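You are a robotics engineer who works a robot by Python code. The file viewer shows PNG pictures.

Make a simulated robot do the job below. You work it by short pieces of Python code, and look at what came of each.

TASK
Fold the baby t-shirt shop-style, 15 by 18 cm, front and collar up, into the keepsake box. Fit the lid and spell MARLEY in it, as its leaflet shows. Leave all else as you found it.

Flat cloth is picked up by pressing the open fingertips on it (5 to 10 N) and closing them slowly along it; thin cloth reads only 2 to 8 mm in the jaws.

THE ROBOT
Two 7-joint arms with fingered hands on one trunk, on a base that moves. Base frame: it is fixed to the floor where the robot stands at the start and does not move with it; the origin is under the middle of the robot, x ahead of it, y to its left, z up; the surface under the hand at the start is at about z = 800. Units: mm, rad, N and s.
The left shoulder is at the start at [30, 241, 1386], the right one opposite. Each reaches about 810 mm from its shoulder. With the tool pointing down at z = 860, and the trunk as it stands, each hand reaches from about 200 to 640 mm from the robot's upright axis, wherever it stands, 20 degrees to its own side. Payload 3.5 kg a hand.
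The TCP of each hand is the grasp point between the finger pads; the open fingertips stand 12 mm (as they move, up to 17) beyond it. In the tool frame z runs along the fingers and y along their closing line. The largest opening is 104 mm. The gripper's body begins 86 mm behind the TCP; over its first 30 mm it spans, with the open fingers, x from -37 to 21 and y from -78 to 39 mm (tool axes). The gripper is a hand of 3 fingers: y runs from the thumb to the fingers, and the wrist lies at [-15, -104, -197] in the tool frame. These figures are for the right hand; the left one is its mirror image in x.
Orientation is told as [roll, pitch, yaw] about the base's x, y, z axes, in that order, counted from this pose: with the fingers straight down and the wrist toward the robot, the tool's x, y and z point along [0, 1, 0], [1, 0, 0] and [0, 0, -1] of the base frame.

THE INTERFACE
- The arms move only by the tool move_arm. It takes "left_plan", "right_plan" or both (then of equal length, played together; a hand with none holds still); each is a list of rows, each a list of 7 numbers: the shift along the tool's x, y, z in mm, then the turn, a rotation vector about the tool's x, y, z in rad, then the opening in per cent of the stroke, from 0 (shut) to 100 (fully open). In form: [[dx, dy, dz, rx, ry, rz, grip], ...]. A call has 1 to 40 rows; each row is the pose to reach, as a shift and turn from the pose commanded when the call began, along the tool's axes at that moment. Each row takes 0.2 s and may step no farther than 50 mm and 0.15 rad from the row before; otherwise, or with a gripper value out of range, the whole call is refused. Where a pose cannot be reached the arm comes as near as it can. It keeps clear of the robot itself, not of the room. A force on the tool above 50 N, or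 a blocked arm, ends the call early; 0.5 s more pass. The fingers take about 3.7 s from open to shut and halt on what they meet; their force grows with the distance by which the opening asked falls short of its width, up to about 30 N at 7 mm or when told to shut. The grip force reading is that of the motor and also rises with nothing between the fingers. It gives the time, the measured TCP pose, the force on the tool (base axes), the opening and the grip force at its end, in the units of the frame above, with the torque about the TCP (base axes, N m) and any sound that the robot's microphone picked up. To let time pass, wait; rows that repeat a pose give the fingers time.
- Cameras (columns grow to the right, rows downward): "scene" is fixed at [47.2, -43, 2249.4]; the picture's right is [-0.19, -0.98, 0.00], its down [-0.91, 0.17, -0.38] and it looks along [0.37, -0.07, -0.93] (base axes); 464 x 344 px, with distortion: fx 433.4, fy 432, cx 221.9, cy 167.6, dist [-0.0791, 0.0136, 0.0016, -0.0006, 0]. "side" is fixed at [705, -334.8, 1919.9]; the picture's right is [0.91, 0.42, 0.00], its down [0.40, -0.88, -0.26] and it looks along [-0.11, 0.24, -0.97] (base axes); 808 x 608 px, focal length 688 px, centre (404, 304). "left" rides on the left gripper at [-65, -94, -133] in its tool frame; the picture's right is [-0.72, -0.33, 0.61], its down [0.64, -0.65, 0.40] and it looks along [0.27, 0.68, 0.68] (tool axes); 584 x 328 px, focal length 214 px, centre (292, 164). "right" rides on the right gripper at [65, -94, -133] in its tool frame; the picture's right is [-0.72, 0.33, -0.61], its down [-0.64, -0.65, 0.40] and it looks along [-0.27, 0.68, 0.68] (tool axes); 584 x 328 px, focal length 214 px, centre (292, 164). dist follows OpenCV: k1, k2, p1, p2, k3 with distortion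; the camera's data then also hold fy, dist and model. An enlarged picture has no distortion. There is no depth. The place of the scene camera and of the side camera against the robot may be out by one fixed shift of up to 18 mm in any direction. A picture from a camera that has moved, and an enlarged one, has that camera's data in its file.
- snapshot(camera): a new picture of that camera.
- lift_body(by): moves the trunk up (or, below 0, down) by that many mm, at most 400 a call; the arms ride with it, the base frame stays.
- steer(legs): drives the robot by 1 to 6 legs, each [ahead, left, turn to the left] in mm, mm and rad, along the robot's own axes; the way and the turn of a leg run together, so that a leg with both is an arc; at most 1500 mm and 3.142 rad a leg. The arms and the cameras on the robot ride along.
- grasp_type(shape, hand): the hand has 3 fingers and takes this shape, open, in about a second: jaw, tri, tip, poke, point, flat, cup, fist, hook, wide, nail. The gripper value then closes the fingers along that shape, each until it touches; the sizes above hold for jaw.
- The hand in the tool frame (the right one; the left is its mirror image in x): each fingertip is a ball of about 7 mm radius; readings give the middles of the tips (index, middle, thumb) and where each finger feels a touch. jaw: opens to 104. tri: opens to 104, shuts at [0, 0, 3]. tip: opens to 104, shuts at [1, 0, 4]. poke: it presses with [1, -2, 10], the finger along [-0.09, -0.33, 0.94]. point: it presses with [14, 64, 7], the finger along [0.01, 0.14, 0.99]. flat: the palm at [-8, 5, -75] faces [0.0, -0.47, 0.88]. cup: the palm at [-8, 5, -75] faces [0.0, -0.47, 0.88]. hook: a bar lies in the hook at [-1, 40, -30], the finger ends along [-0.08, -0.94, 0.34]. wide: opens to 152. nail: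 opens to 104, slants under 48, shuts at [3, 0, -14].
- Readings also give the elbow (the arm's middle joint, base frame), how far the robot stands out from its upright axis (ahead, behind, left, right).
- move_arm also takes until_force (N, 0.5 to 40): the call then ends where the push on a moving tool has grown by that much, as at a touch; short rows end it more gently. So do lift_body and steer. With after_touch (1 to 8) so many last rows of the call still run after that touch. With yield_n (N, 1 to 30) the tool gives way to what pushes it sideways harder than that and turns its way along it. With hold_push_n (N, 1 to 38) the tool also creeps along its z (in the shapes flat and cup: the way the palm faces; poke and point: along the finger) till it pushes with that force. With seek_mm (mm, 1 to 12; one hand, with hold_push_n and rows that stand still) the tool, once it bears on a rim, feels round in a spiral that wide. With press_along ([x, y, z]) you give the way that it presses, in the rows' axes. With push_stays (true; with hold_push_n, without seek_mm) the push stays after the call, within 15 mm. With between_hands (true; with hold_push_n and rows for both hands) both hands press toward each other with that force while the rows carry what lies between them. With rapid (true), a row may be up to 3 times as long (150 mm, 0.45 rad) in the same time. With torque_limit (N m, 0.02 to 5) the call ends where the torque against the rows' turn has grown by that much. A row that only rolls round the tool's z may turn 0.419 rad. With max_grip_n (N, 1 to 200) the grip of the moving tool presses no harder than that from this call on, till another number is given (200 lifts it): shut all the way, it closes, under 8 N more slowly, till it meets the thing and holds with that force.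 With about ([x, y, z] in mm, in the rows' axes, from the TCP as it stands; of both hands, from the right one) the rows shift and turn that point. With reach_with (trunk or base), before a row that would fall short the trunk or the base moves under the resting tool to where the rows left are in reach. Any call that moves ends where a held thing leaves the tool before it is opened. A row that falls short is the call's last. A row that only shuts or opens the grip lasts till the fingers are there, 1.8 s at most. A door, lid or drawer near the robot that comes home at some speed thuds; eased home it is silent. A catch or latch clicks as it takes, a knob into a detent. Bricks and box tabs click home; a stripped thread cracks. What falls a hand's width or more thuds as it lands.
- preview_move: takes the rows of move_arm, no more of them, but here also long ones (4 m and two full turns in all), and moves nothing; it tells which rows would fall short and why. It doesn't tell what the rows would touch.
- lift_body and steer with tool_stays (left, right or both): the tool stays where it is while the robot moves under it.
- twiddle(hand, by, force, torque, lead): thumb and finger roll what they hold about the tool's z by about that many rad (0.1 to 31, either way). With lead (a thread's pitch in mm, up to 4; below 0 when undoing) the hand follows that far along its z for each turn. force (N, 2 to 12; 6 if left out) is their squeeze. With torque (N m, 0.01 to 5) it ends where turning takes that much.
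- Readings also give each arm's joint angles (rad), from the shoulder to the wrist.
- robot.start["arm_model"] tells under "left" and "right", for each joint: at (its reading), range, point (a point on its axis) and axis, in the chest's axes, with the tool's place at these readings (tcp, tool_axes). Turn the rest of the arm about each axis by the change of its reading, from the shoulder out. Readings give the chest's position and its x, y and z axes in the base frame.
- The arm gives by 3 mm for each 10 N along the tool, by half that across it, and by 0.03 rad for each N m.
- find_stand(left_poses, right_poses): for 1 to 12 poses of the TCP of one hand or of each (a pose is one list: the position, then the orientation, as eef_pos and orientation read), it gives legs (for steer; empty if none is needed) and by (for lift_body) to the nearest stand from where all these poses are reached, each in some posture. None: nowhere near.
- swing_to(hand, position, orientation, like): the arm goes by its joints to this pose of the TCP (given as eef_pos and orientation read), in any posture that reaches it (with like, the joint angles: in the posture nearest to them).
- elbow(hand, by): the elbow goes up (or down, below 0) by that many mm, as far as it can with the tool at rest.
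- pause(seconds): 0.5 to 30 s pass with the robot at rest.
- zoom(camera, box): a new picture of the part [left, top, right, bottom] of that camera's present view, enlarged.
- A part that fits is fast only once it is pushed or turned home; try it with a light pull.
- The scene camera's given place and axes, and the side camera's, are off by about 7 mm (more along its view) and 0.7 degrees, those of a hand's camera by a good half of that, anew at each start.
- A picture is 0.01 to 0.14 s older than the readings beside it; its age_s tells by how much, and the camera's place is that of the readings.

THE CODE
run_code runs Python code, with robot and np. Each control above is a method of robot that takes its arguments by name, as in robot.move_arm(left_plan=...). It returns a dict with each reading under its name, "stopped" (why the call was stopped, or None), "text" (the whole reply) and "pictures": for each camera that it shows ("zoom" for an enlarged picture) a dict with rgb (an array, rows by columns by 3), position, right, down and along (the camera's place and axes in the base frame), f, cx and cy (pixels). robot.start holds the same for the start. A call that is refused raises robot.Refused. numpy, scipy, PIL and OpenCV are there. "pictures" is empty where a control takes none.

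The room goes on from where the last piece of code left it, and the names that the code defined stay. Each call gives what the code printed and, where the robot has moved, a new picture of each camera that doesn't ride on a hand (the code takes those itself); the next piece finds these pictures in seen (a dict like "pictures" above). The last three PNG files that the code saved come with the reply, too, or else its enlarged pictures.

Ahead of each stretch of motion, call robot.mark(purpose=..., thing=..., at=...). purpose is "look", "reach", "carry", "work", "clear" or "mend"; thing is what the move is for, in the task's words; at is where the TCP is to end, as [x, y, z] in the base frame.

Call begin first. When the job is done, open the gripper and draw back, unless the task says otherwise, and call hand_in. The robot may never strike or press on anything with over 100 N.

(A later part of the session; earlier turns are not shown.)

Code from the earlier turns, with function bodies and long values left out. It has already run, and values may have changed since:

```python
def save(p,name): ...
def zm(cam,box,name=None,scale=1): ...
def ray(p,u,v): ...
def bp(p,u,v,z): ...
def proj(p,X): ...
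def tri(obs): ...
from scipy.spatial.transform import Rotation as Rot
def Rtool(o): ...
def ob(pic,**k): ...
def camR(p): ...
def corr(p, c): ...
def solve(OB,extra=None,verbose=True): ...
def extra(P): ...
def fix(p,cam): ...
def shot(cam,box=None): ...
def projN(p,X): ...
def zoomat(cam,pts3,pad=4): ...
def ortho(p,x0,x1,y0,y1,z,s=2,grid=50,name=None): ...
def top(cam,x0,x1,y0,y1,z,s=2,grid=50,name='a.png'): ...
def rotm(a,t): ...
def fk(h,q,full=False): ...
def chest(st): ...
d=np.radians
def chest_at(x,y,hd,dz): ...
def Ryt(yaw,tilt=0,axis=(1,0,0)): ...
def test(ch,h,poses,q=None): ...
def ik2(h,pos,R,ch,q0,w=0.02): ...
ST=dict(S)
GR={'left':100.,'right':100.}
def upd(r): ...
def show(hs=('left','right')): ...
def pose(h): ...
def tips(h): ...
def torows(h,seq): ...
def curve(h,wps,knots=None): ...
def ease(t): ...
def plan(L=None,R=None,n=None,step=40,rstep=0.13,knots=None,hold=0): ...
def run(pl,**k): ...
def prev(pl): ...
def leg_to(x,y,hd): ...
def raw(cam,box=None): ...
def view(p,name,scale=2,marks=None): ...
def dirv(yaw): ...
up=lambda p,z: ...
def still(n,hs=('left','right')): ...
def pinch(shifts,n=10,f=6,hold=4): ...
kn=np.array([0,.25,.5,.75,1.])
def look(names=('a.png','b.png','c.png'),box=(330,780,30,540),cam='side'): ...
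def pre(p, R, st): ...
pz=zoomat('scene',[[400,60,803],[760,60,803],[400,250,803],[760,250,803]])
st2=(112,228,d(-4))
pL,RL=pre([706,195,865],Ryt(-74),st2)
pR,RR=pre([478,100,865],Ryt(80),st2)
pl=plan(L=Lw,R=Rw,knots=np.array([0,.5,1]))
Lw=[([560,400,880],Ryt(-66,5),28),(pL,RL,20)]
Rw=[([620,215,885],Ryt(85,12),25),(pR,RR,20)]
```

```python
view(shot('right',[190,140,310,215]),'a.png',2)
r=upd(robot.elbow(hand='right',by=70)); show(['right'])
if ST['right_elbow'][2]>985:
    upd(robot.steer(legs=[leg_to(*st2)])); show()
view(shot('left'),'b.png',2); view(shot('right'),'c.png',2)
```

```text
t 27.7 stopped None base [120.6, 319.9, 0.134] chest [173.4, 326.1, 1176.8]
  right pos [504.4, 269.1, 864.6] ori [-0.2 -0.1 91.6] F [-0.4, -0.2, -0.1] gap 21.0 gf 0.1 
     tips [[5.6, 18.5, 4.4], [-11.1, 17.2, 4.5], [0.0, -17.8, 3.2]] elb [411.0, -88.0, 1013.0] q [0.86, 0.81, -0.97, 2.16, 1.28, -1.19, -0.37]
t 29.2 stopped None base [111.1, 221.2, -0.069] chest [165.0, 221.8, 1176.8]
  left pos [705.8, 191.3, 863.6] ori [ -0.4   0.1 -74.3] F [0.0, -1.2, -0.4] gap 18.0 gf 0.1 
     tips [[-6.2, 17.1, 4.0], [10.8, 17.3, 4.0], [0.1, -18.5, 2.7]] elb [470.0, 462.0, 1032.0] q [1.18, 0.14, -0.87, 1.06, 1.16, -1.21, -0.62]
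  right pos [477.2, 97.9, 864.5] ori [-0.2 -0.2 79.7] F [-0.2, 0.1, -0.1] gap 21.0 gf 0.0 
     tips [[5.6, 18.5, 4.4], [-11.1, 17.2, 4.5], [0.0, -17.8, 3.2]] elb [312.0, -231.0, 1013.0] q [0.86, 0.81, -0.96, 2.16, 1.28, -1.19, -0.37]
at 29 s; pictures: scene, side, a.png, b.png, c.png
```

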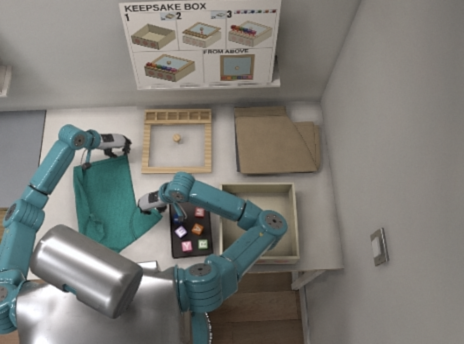

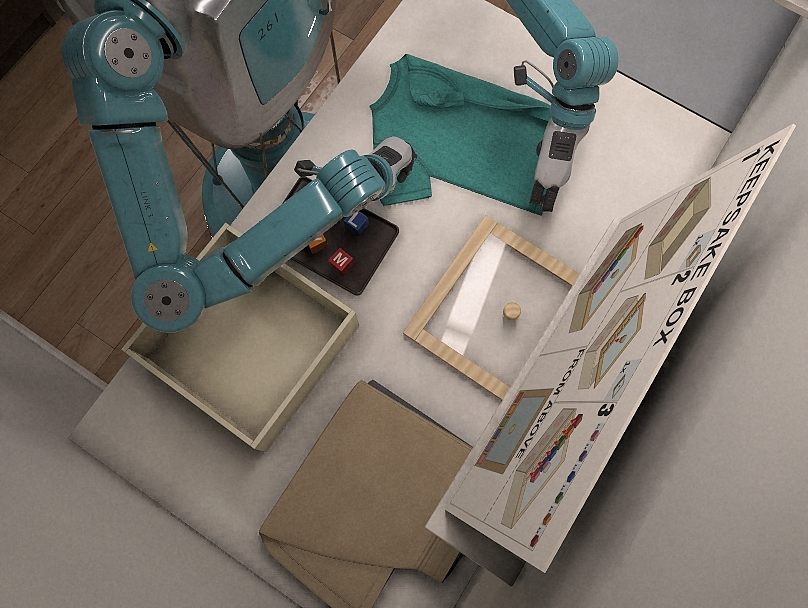

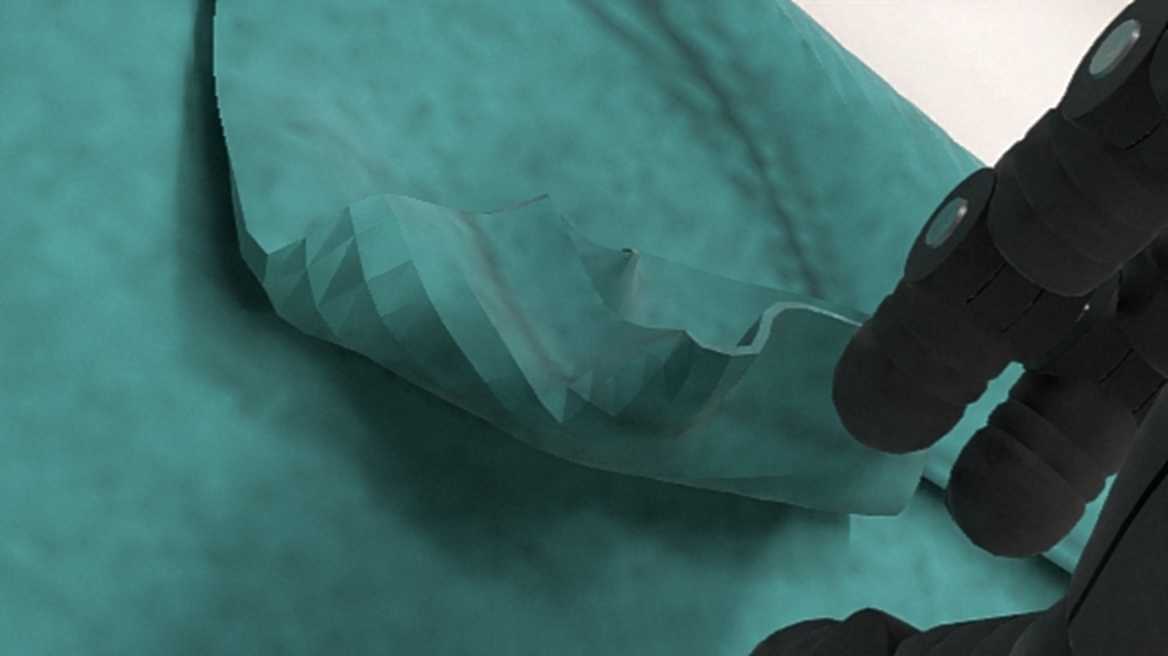

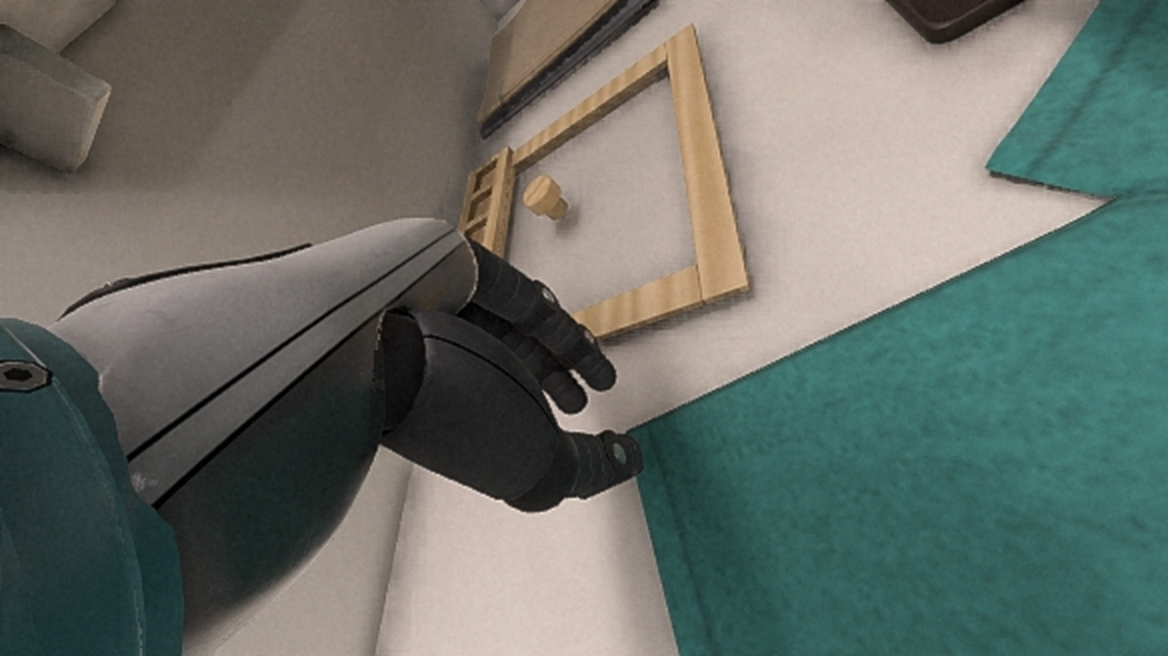

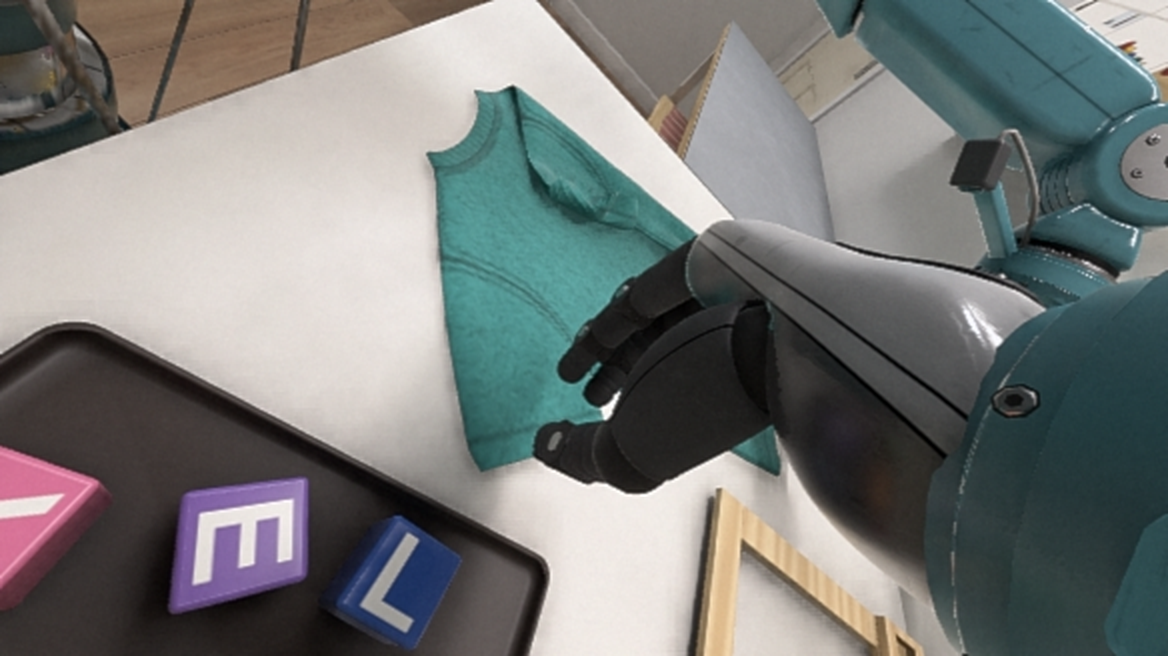

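```python
pl_=shot('left');pr_=shot('right')
print(bp(pr_,481/2,470/2,803),bp(pr_,540/2,455/2,803),bp(pr_,450/2,350/2,803),'hemR',bp(pr_,779/2,474/2,803),'neck',bp(pr_,428/2,154/2,803),bp(pr_,476/2,91/2,803),'foldL',bp(pr_,514/2,86/2,803))
print([bp(pl_,u/2,v/2,803) for u,v in [(640,423),(700,396),(1115,200),(987,168),(678,654),(640,490)]])
top('side',330,780,30,440,803,2.4,20,'a.png')
```

```text
[473.2  80.3 803. ] [502.1 100.2 803. ] [435.1 129.4 803. ] hemR [733.1 180.4 803. ] neck [370. 244. 803.] [367.8 336.2 803. ] foldL [387.  380.7 803. ]
[array([720.3, 171.2, 803. ]), array([684.9, 169.8, 803. ]), array([525.3, 160.4, 803. ]), array([541.9, 124.7, 803. ]), array([724.7, 268.5, 803. ]), array([727.8, 203.7, 803. ])]
at 29 s; pictures: a.png
```

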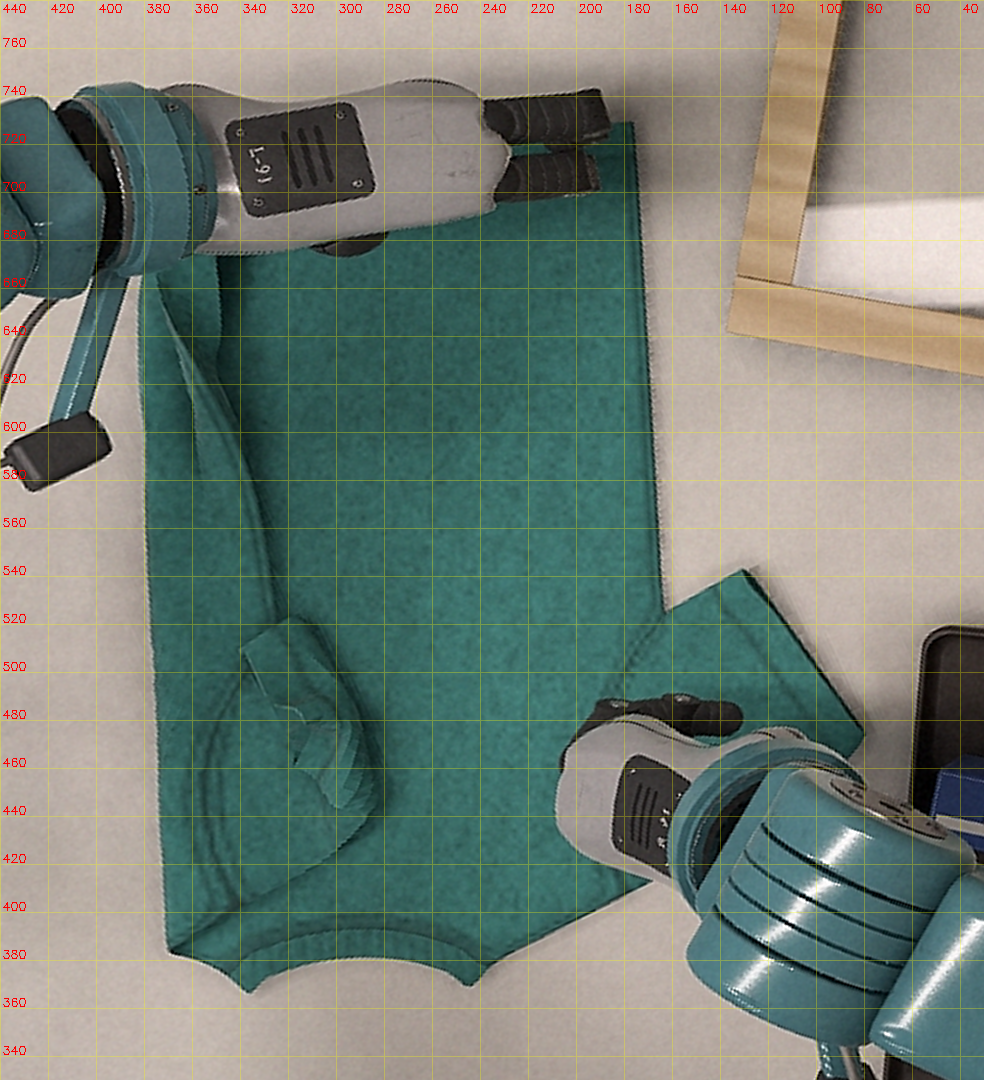

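```python
gL=np.array([709,184.5,0]); gR=np.array([476.6,102.6,0])
robot.mark(purpose='reach',thing='baby t-shirt',at=[476.6,102.6,813])
run(plan(L=[(up(gL,818),Ryt(-79),20)],R=[(up(gR,818),Ryt(81),20)],n=4))
r=run(still(4),hold_push_n=6); show()
print(tips('left'),tips('right'))
view(shot('left',[220,150,400,280]),'a.png',2); view(shot('right',[200,150,380,280]),'b.png',2)
```

```text
t 31.7 stopped None base [111.1, 220.8, -0.069] chest [164.5, 222.0, 1176.9]
  left pos [709.1, 184.3, 812.8] ori [  0.    0.1 -78.7] F [0.1, -1.6, 4.4] gap 21.5 gf 0.0 
     tips [[-6.2, 17.1, 4.0], [10.8, 17.3, 4.0], [0.0, -18.6, 3.9]] elb [466.0, 435.0, 1027.0] q [1.16, 0.05, -0.87, 0.82, 1.2, -1.13, -0.86]
  right pos [476.5, 103.0, 812.7] ori [-0.3 -0.3 80.9] F [0.1, -0.3, 8.0] gap 22.5 gf 0.0 
     tips [[6.2, 17.2, 4.3], [-11.1, 17.2, 4.5], [-0.1, -19.3, 2.5]] elb [301.0, -223.0, 994.0] q [0.78, 0.77, -1.02, 2.06, 1.21, -1.1, -0.48]
[[706.4 166.3 808.8]
 [723.1 169.5 808.8]
 [705.5 202.5 808.9]] [[473.1 121.  808.5]
 [490.2 118.2 808.3]
 [473.6  83.9 810.1]]
at 32 s; pictures: scene, side, a.png, b.png
```

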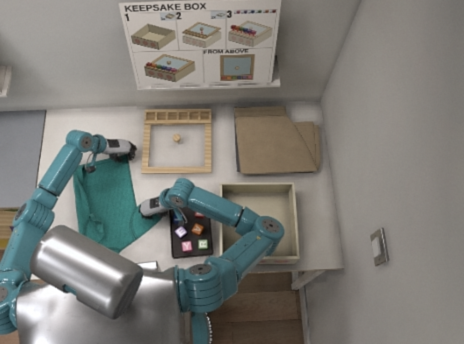

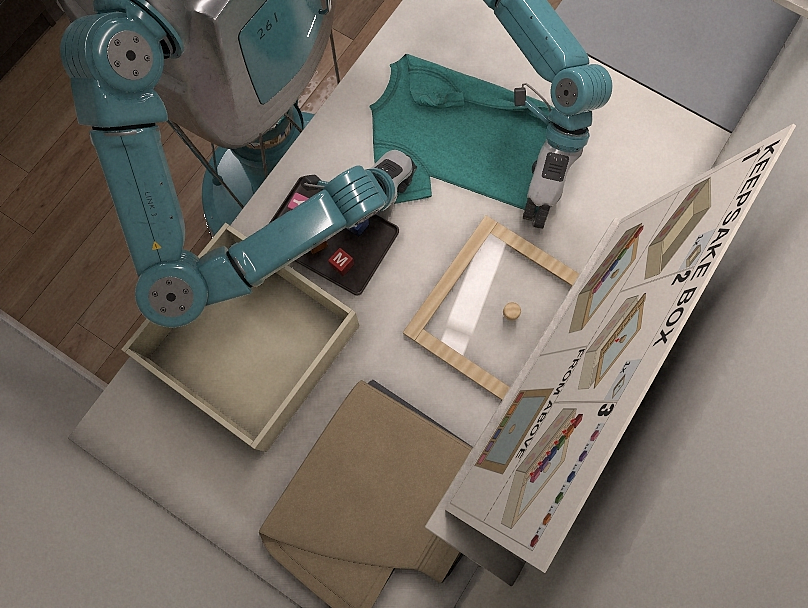

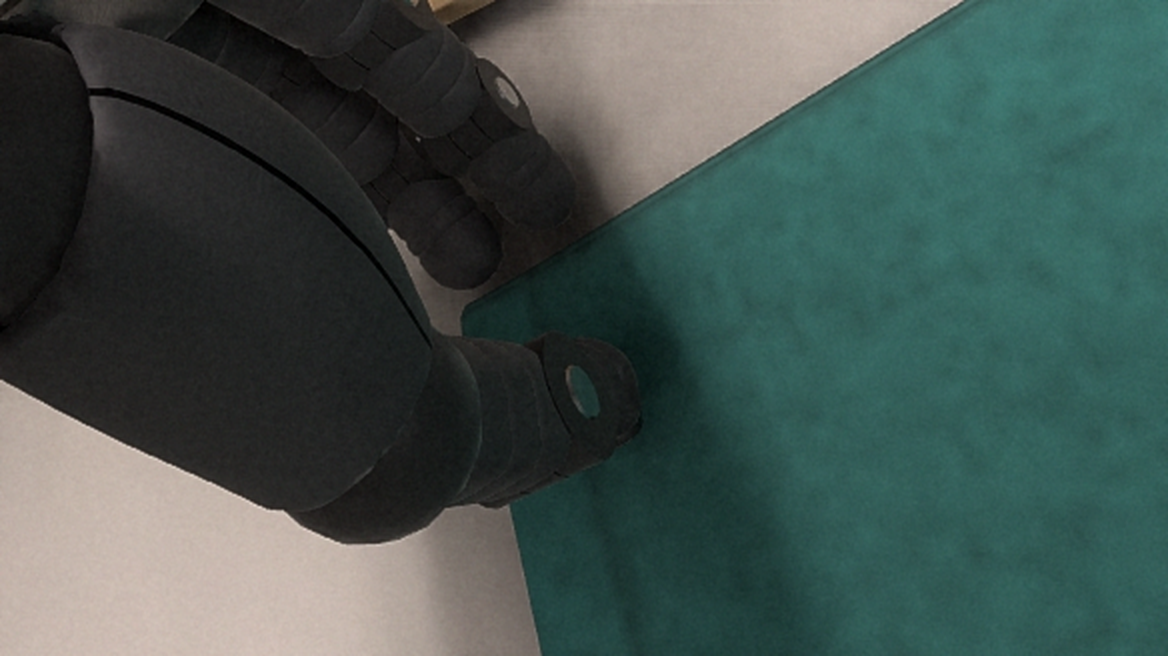

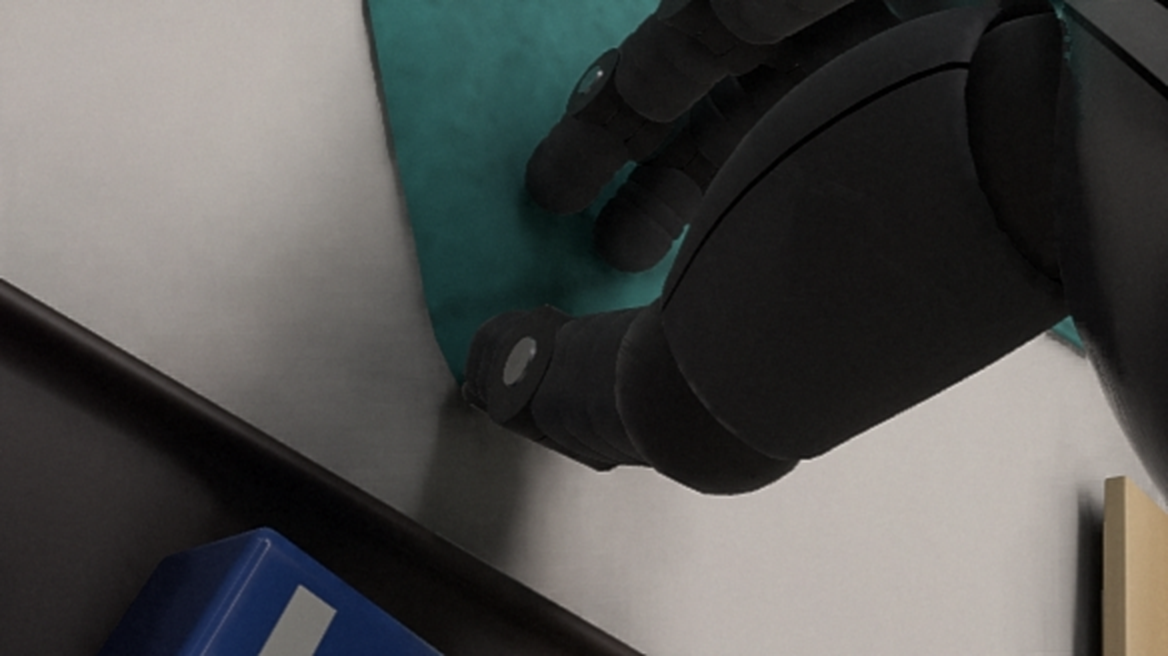

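```python
robot.mark(purpose='work',thing='baby t-shirt',at=[478,112,812])
def pinch2(shifts,f=6,**k):
    pl={}
    g0=max(GR[h] for h in shifts); n=max(1,int((g0-12.5)/3.4))
    for h,s in shifts.items():
        g=GR[h]; gs=[g+(12.8-g)*(i+1)/n for i in range(n)]+[0]*6
        ge=gs[:n]+[8,3.5,0,0,0,0]
        pl[h+'_plan']=[[0,s*(1-e/g),0,0,0,0,gg] for gg,e in zip(gs,ge)]
    return run(pl,hold_push_n=f,**k)
r=pinch2({'left':-10,'right':10},max_grip_n=14); show()
print(tips('left'),tips('right'))
view(shot('left',[220,150,400,280]),'a.png',2); view(shot('right',[200,150,380,280]),'b.png',2)
top('side',330,780,30,440,803,2.4,20,'c.png')
```

```text
t 33.8 stopped None base [111.1, 220.8, -0.069] chest [164.3, 221.8, 1176.9]
  left pos [707.5, 192.6, 811.6] ori [  0.   -0.2 -78.7] F [-0.3, -2.7, 7.2] gap 5.0 gf 14.0 
     tips [[-7.7, 7.9, 3.6], [10.0, 5.8, 3.9], [-0.5, -5.8, 0.9]] elb [464.0, 445.0, 1022.0] q [1.14, 0.08, -0.86, 0.86, 1.2, -1.14, -0.85]
  right pos [477.9, 112.5, 811.1] ori [-0.3 -0.2 80.9] F [0.5, -0.8, 6.1] gap 5.5 gf 13.1 
     tips [[6.8, 4.4, 2.1], [-11.1, 5.2, 1.7], [-1.3, -3.0, -0.3]] elb [306.0, -216.0, 989.0] q [0.78, 0.74, -1.03, 2.05, 1.18, -1.1, -0.46]
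[[701.5 183.3 808. ]
 [718.4 188.9 807.7]
 [705.9 198.2 810.7]] [[471.9 117.9 809. ]
 [489.7 115.9 809.5]
 [478.7 109.3 811.4]]
at 34 s; pictures: scene, side, a.png, b.png, c.png
```

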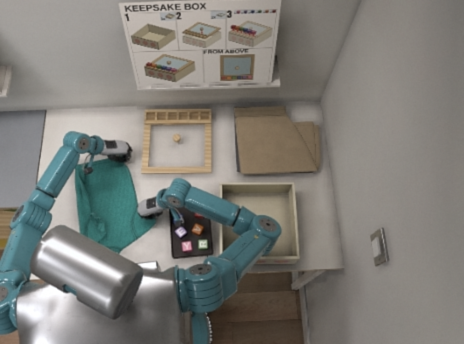

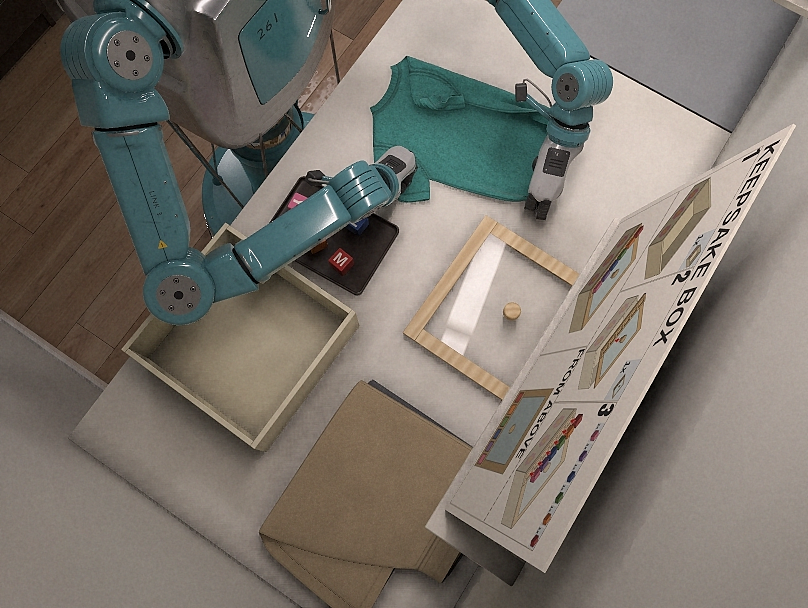

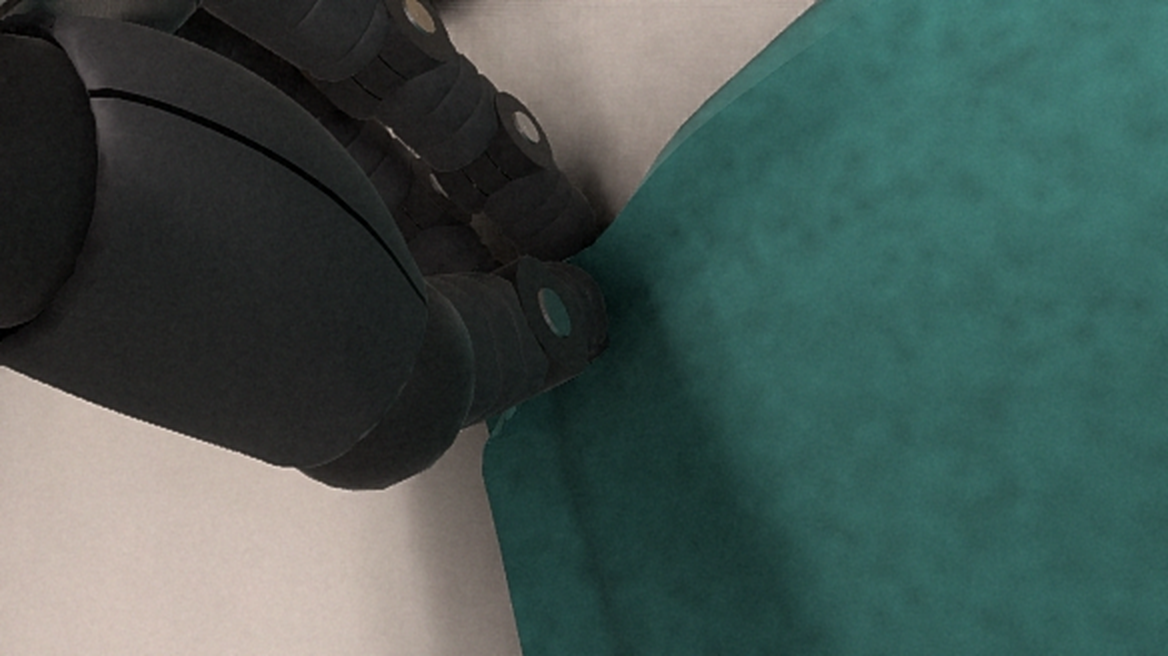

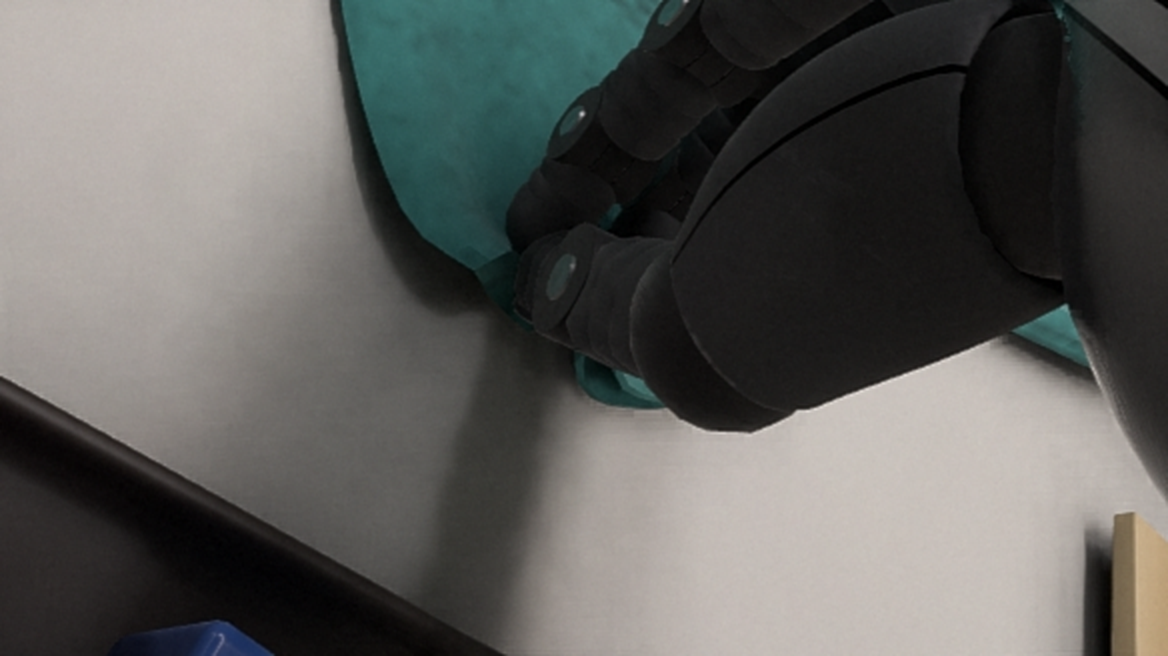

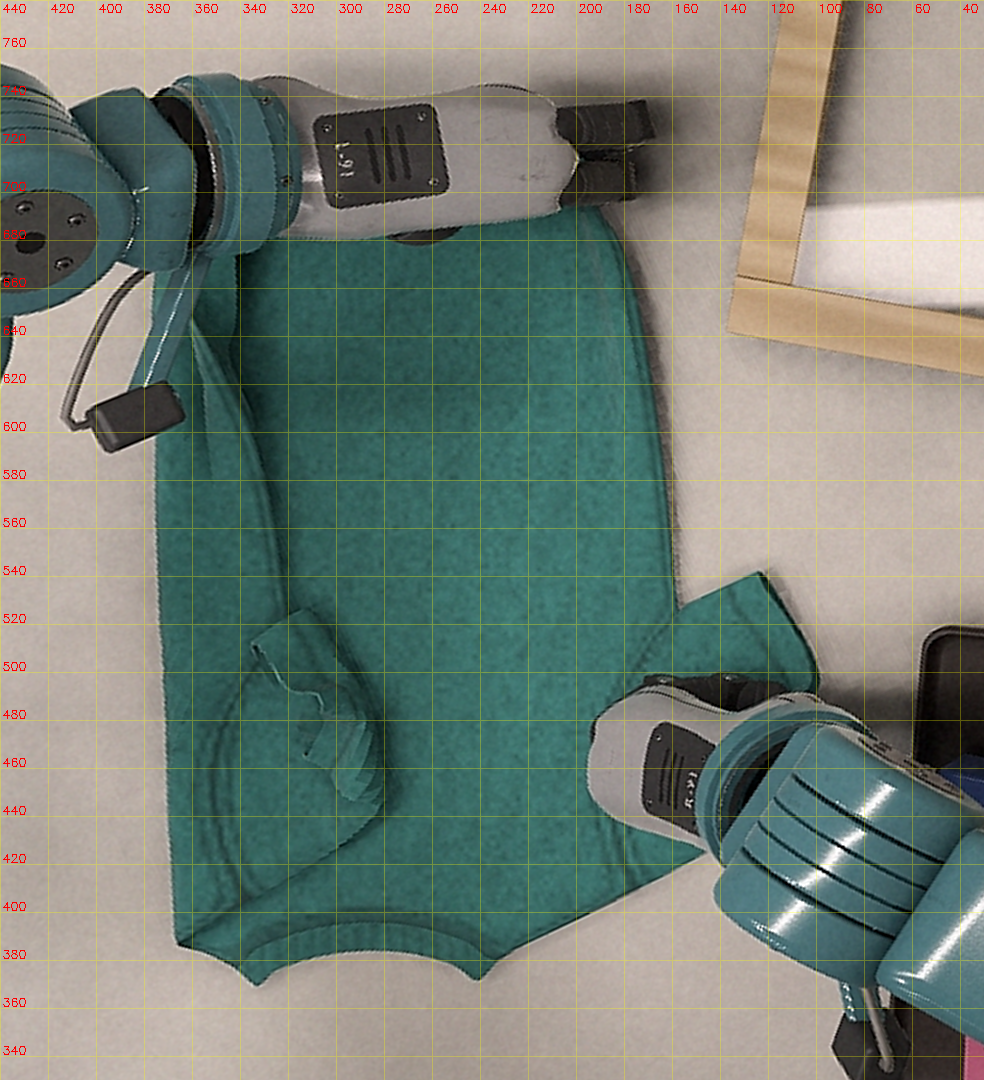

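```python
Rw=[([477,138,870],Ryt(79,-4),0),([473,212,900],Ryt(76,-10),0),([470,284,874],Ryt(73,-19),0),([468,316,832],Ryt(70,-26),0)]
Lw=[([707,199,830],Ryt(-79,-8),0),([706,222,842],Ryt(-80,-18),0),([705,246,837],Ryt(-80,-28),0),([704,257,826],Ryt(-80,-36),0)]
pl=plan(L=Lw,R=Rw,n=16,knots=kn); t=robot.preview_move(**pl)['text']; print(t)
if t.startswith('every row'):
    robot.mark(purpose='work',thing='baby t-shirt',at=[468,316,832])
    run(pl); show(); look(cam='scene')
```

```text
every row is in reach
left fingertips at the last pose, as now bent (base frame): [[698.0, 249.0, 824.0], [716.0, 254.0, 822.0], [702.0, 263.0, 817.0]]
right fingertips at the last pose, as now bent (base frame): [[464.0, 321.0, 824.0], [480.0, 316.0, 826.0], [468.0, 313.0, 830.0]]
t 35.0 stopped stopped in row 4 (right hand): the held thing left the tool; the commanded pose is now the measured one base [111.1, 220.8, -0.069] chest [165.1, 221.9, 1176.8]
  left pos [707.0, 197.1, 818.3] ori [ -0.8  -4.4 -79. ] F [0.0, -1.4, -0.2] gap 3.0 gf 13.8 
     tips [[-4.6, 6.9, 3.6], [10.0, 5.8, 3.9], [-0.6, -6.6, 2.3]] elb [460.0, 459.0, 1014.0] q [1.1, 0.13, -0.82, 0.92, 1.25, -1.13, -0.89]
  right pos [477.6, 122.6, 845.2] ori [-0.1  2.2 80. ] F [-0.8, 0.4, -0.5] gap 0.0 gf 7.7 
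     tips [[6.4, 6.4, 5.1], [-10.1, 3.9, 4.4], [-0.1, -5.3, 3.4]] elb [326.0, -207.0, 997.0] q [0.86, 0.7, -1.02, 2.11, 1.17, -1.23, -0.32]
at 35 s; pictures: scene, side, a.png, b.png, c.png
```

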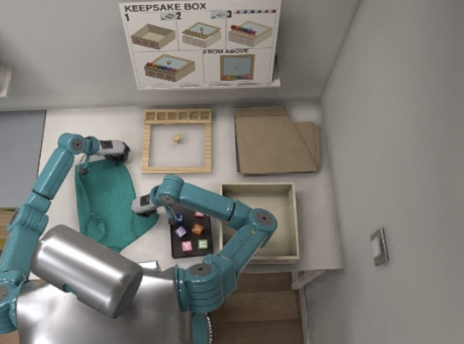

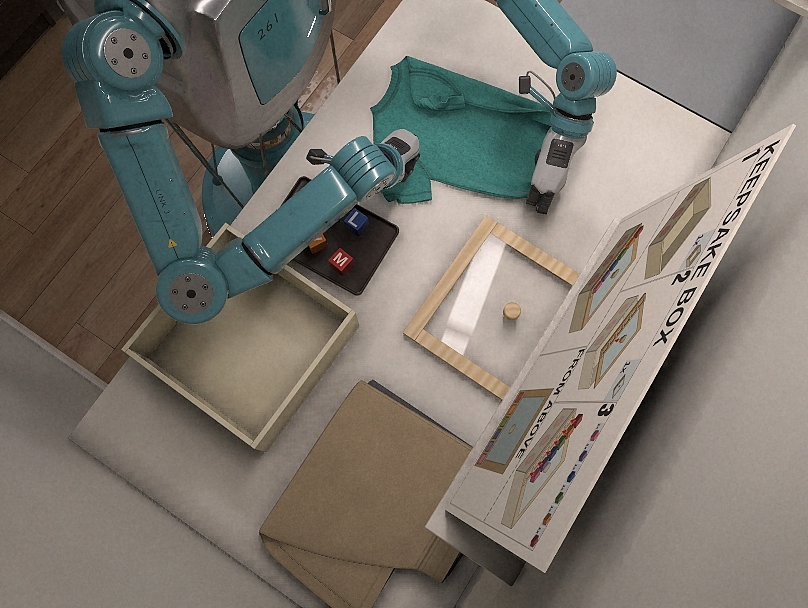

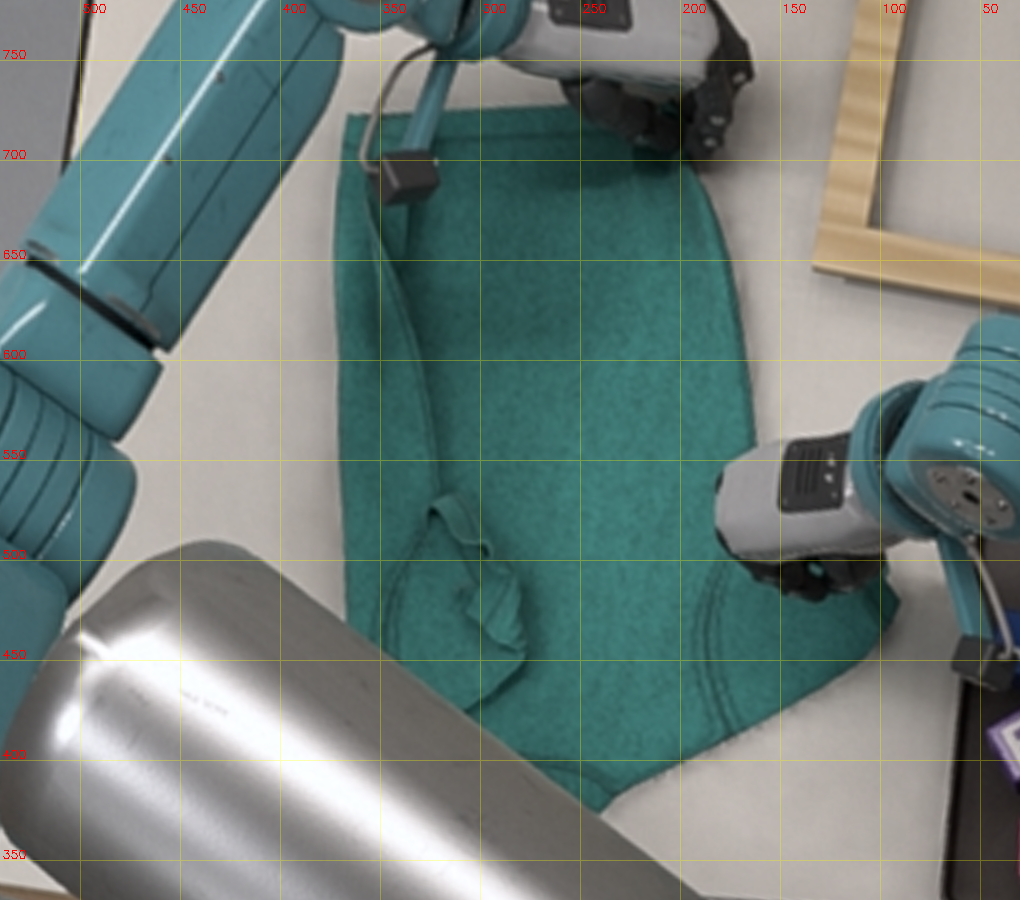

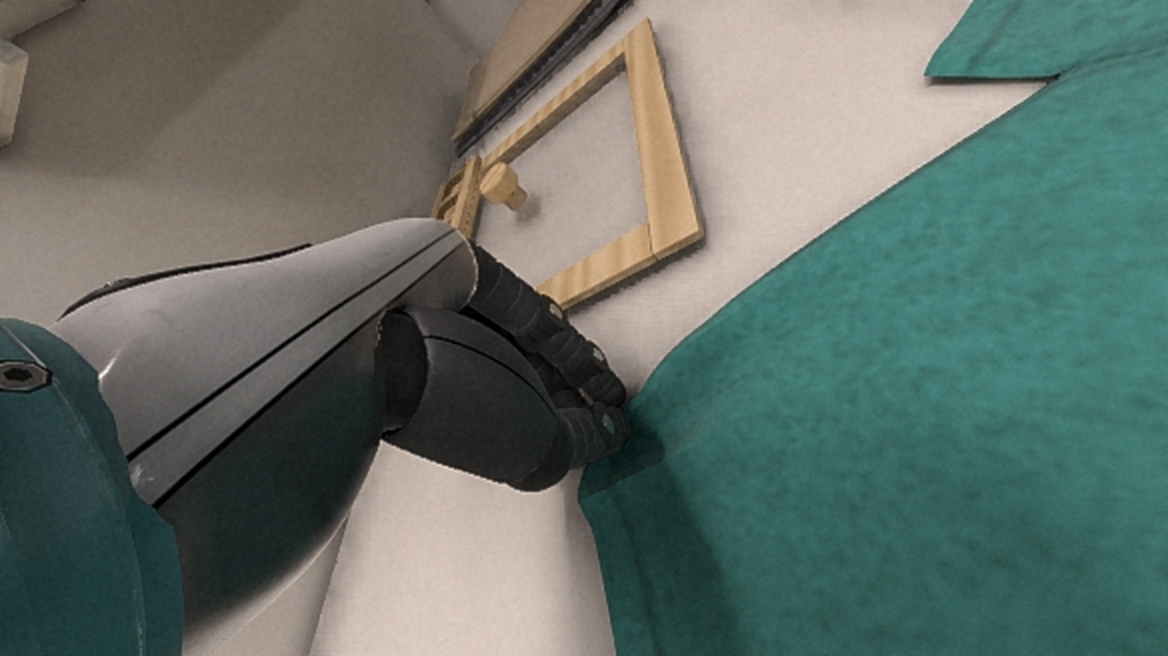

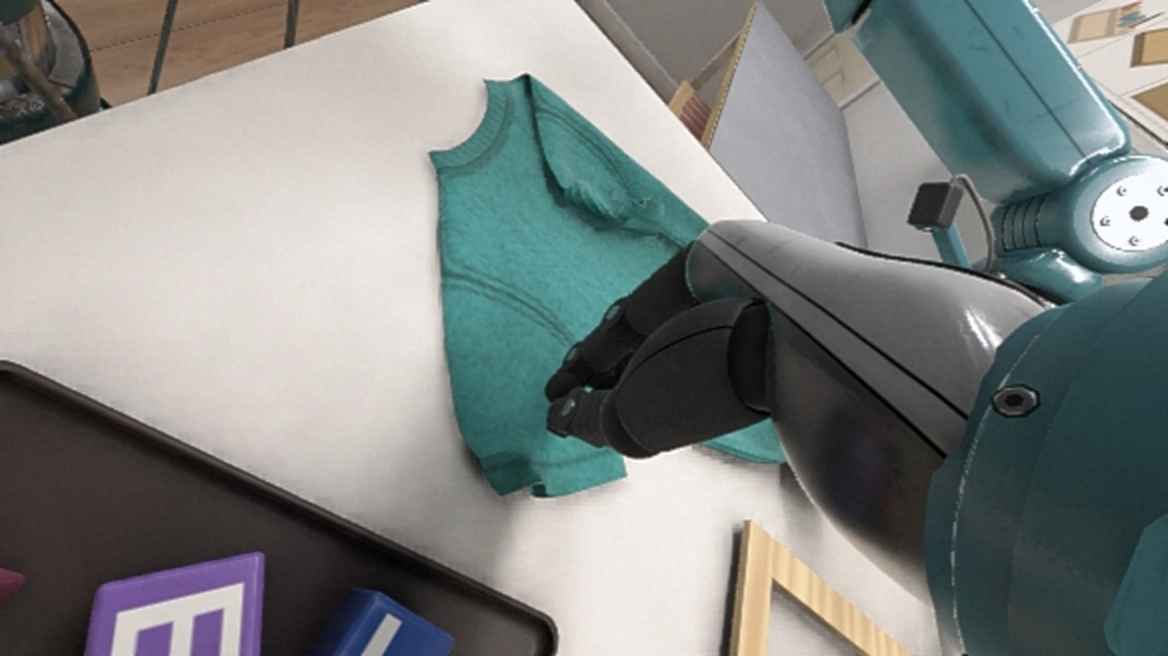

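```python
pr_=shot('right'); c=bp(pr_,500/2,496/2,805); print(c,bp(pr_,627/2,476/2,805),bp(pr_,465/2,440/2,805))
gR=np.array([c[0]+3,c[1],0])+(7+23.5)*dirv(81); print(gR)
robot.mark(purpose='mend',thing='baby t-shirt',at=[float(gR[0]),float(gR[1]),813])
run(plan(R=[(up(gR,834),Ryt(81),28),(up(gR,819),Ryt(81),31)],n=7,knots=np.array([0,.65,1])))
r=run(still(4,['right']),hold_push_n=7,max_grip_n=200); show()
view(shot('right',[200,150,380,280]),'b.png',2)
```

```text
[477.7  89.4 805. ] [545.1 124.7 805. ] [453.7 104.8 805. ]
[485.4 119.6   0. ]
t 38.1 stopped None base [111.0, 220.7, -0.069] chest [164.4, 221.8, 1177.0]
  left pos [706.6, 197.1, 818.8] ori [ -0.7  -4.4 -79. ] F [0.1, -1.4, -0.4] gap 2.0 gf 14.1 
     tips [[-6.7, 6.4, 3.9], [10.4, 5.2, 2.6], [-0.6, -6.6, 2.3]] elb [460.0, 458.0, 1015.0] q [1.1, 0.13, -0.82, 0.92, 1.25, -1.14, -0.89]
  right pos [485.4, 120.1, 813.0] ori [-0.3 -0.3 80.8] F [-1.1, -1.2, 9.2] gap 32.5 gf 0.1 
     tips [[5.9, 22.6, 4.1], [-11.1, 23.3, 4.0], [-0.7, -24.1, 3.0]] elb [314.0, -208.0, 987.0] q [0.8, 0.71, -1.03, 2.02, 1.18, -1.12, -0.46]
at 38 s; pictures: scene, side, b.png
```

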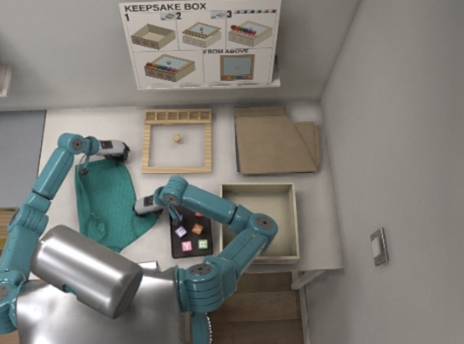

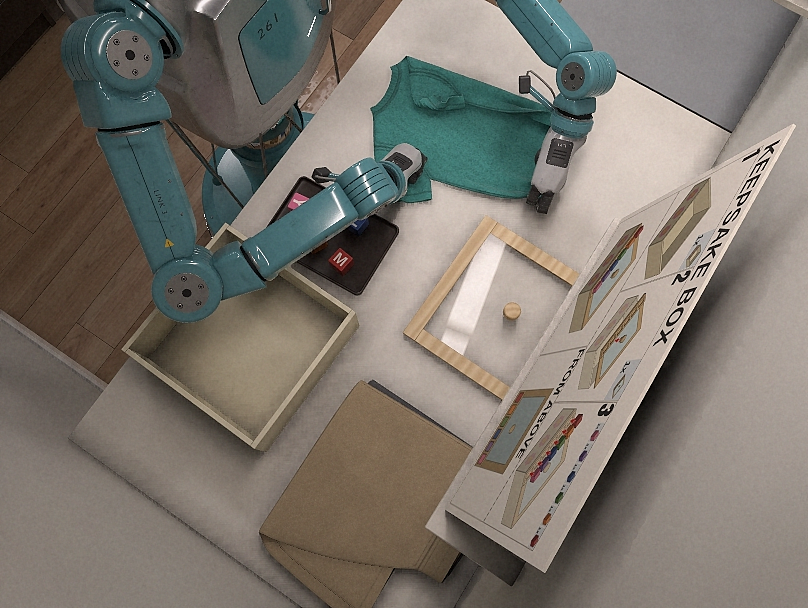

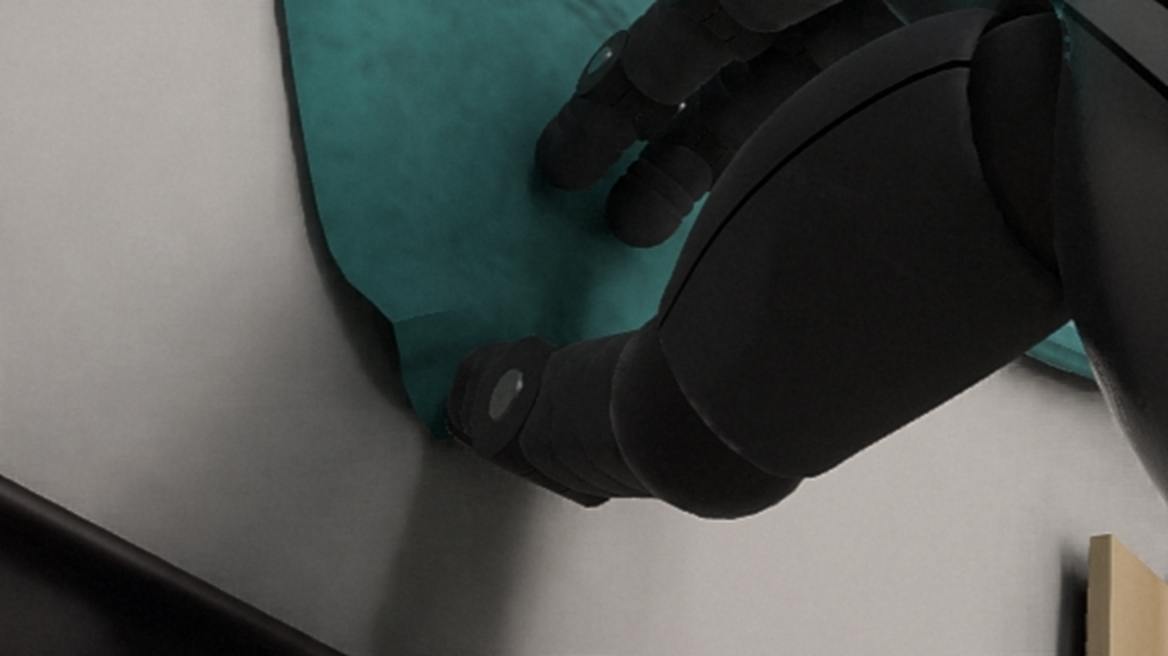

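```python
r=pinch2({'right':14},f=7); show()
print(tips('left'),tips('right'))
view(shot('left',[220,150,400,280]),'a.png',2); view(shot('right',[200,150,380,280]),'b.png',2)
top('side',330,780,30,440,803,2.4,20,'c.png')
```

```text
t 41.3 stopped None base [111.1, 220.8, -0.069] chest [164.8, 221.8, 1176.9]
  left pos [706.8, 197.0, 818.4] ori [ -0.7  -4.4 -79. ] F [0.3, -1.4, 0.1] gap 2.0 gf 14.1 
     tips [[-6.7, 6.4, 3.9], [10.4, 5.2, 2.6], [-0.6, -6.6, 2.3]] elb [460.0, 458.0, 1015.0] q [1.1, 0.13, -0.82, 0.92, 1.25, -1.14, -0.89]
  right pos [488.9, 133.9, 812.6] ori [-0.3 -0.4 80.8] F [0.8, -1.7, 9.3] gap 3.5 gf 29.8 
     tips [[7.2, 9.3, 3.6], [-11.9, 4.5, 1.0], [1.5, -5.2, 0.6]] elb [321.0, -197.0, 982.0] q [0.81, 0.66, -1.04, 2.0, 1.16, -1.13, -0.43]
[[701.4 189.2 815.1]
 [718.  193.7 816.1]
 [705.  203.2 815.6]] [[483.3 144.3 809. ]
 [501.4 136.4 811.7]
 [486.6 129.  812. ]]
at 41 s; pictures: scene, side, a.png, b.png, c.png
```

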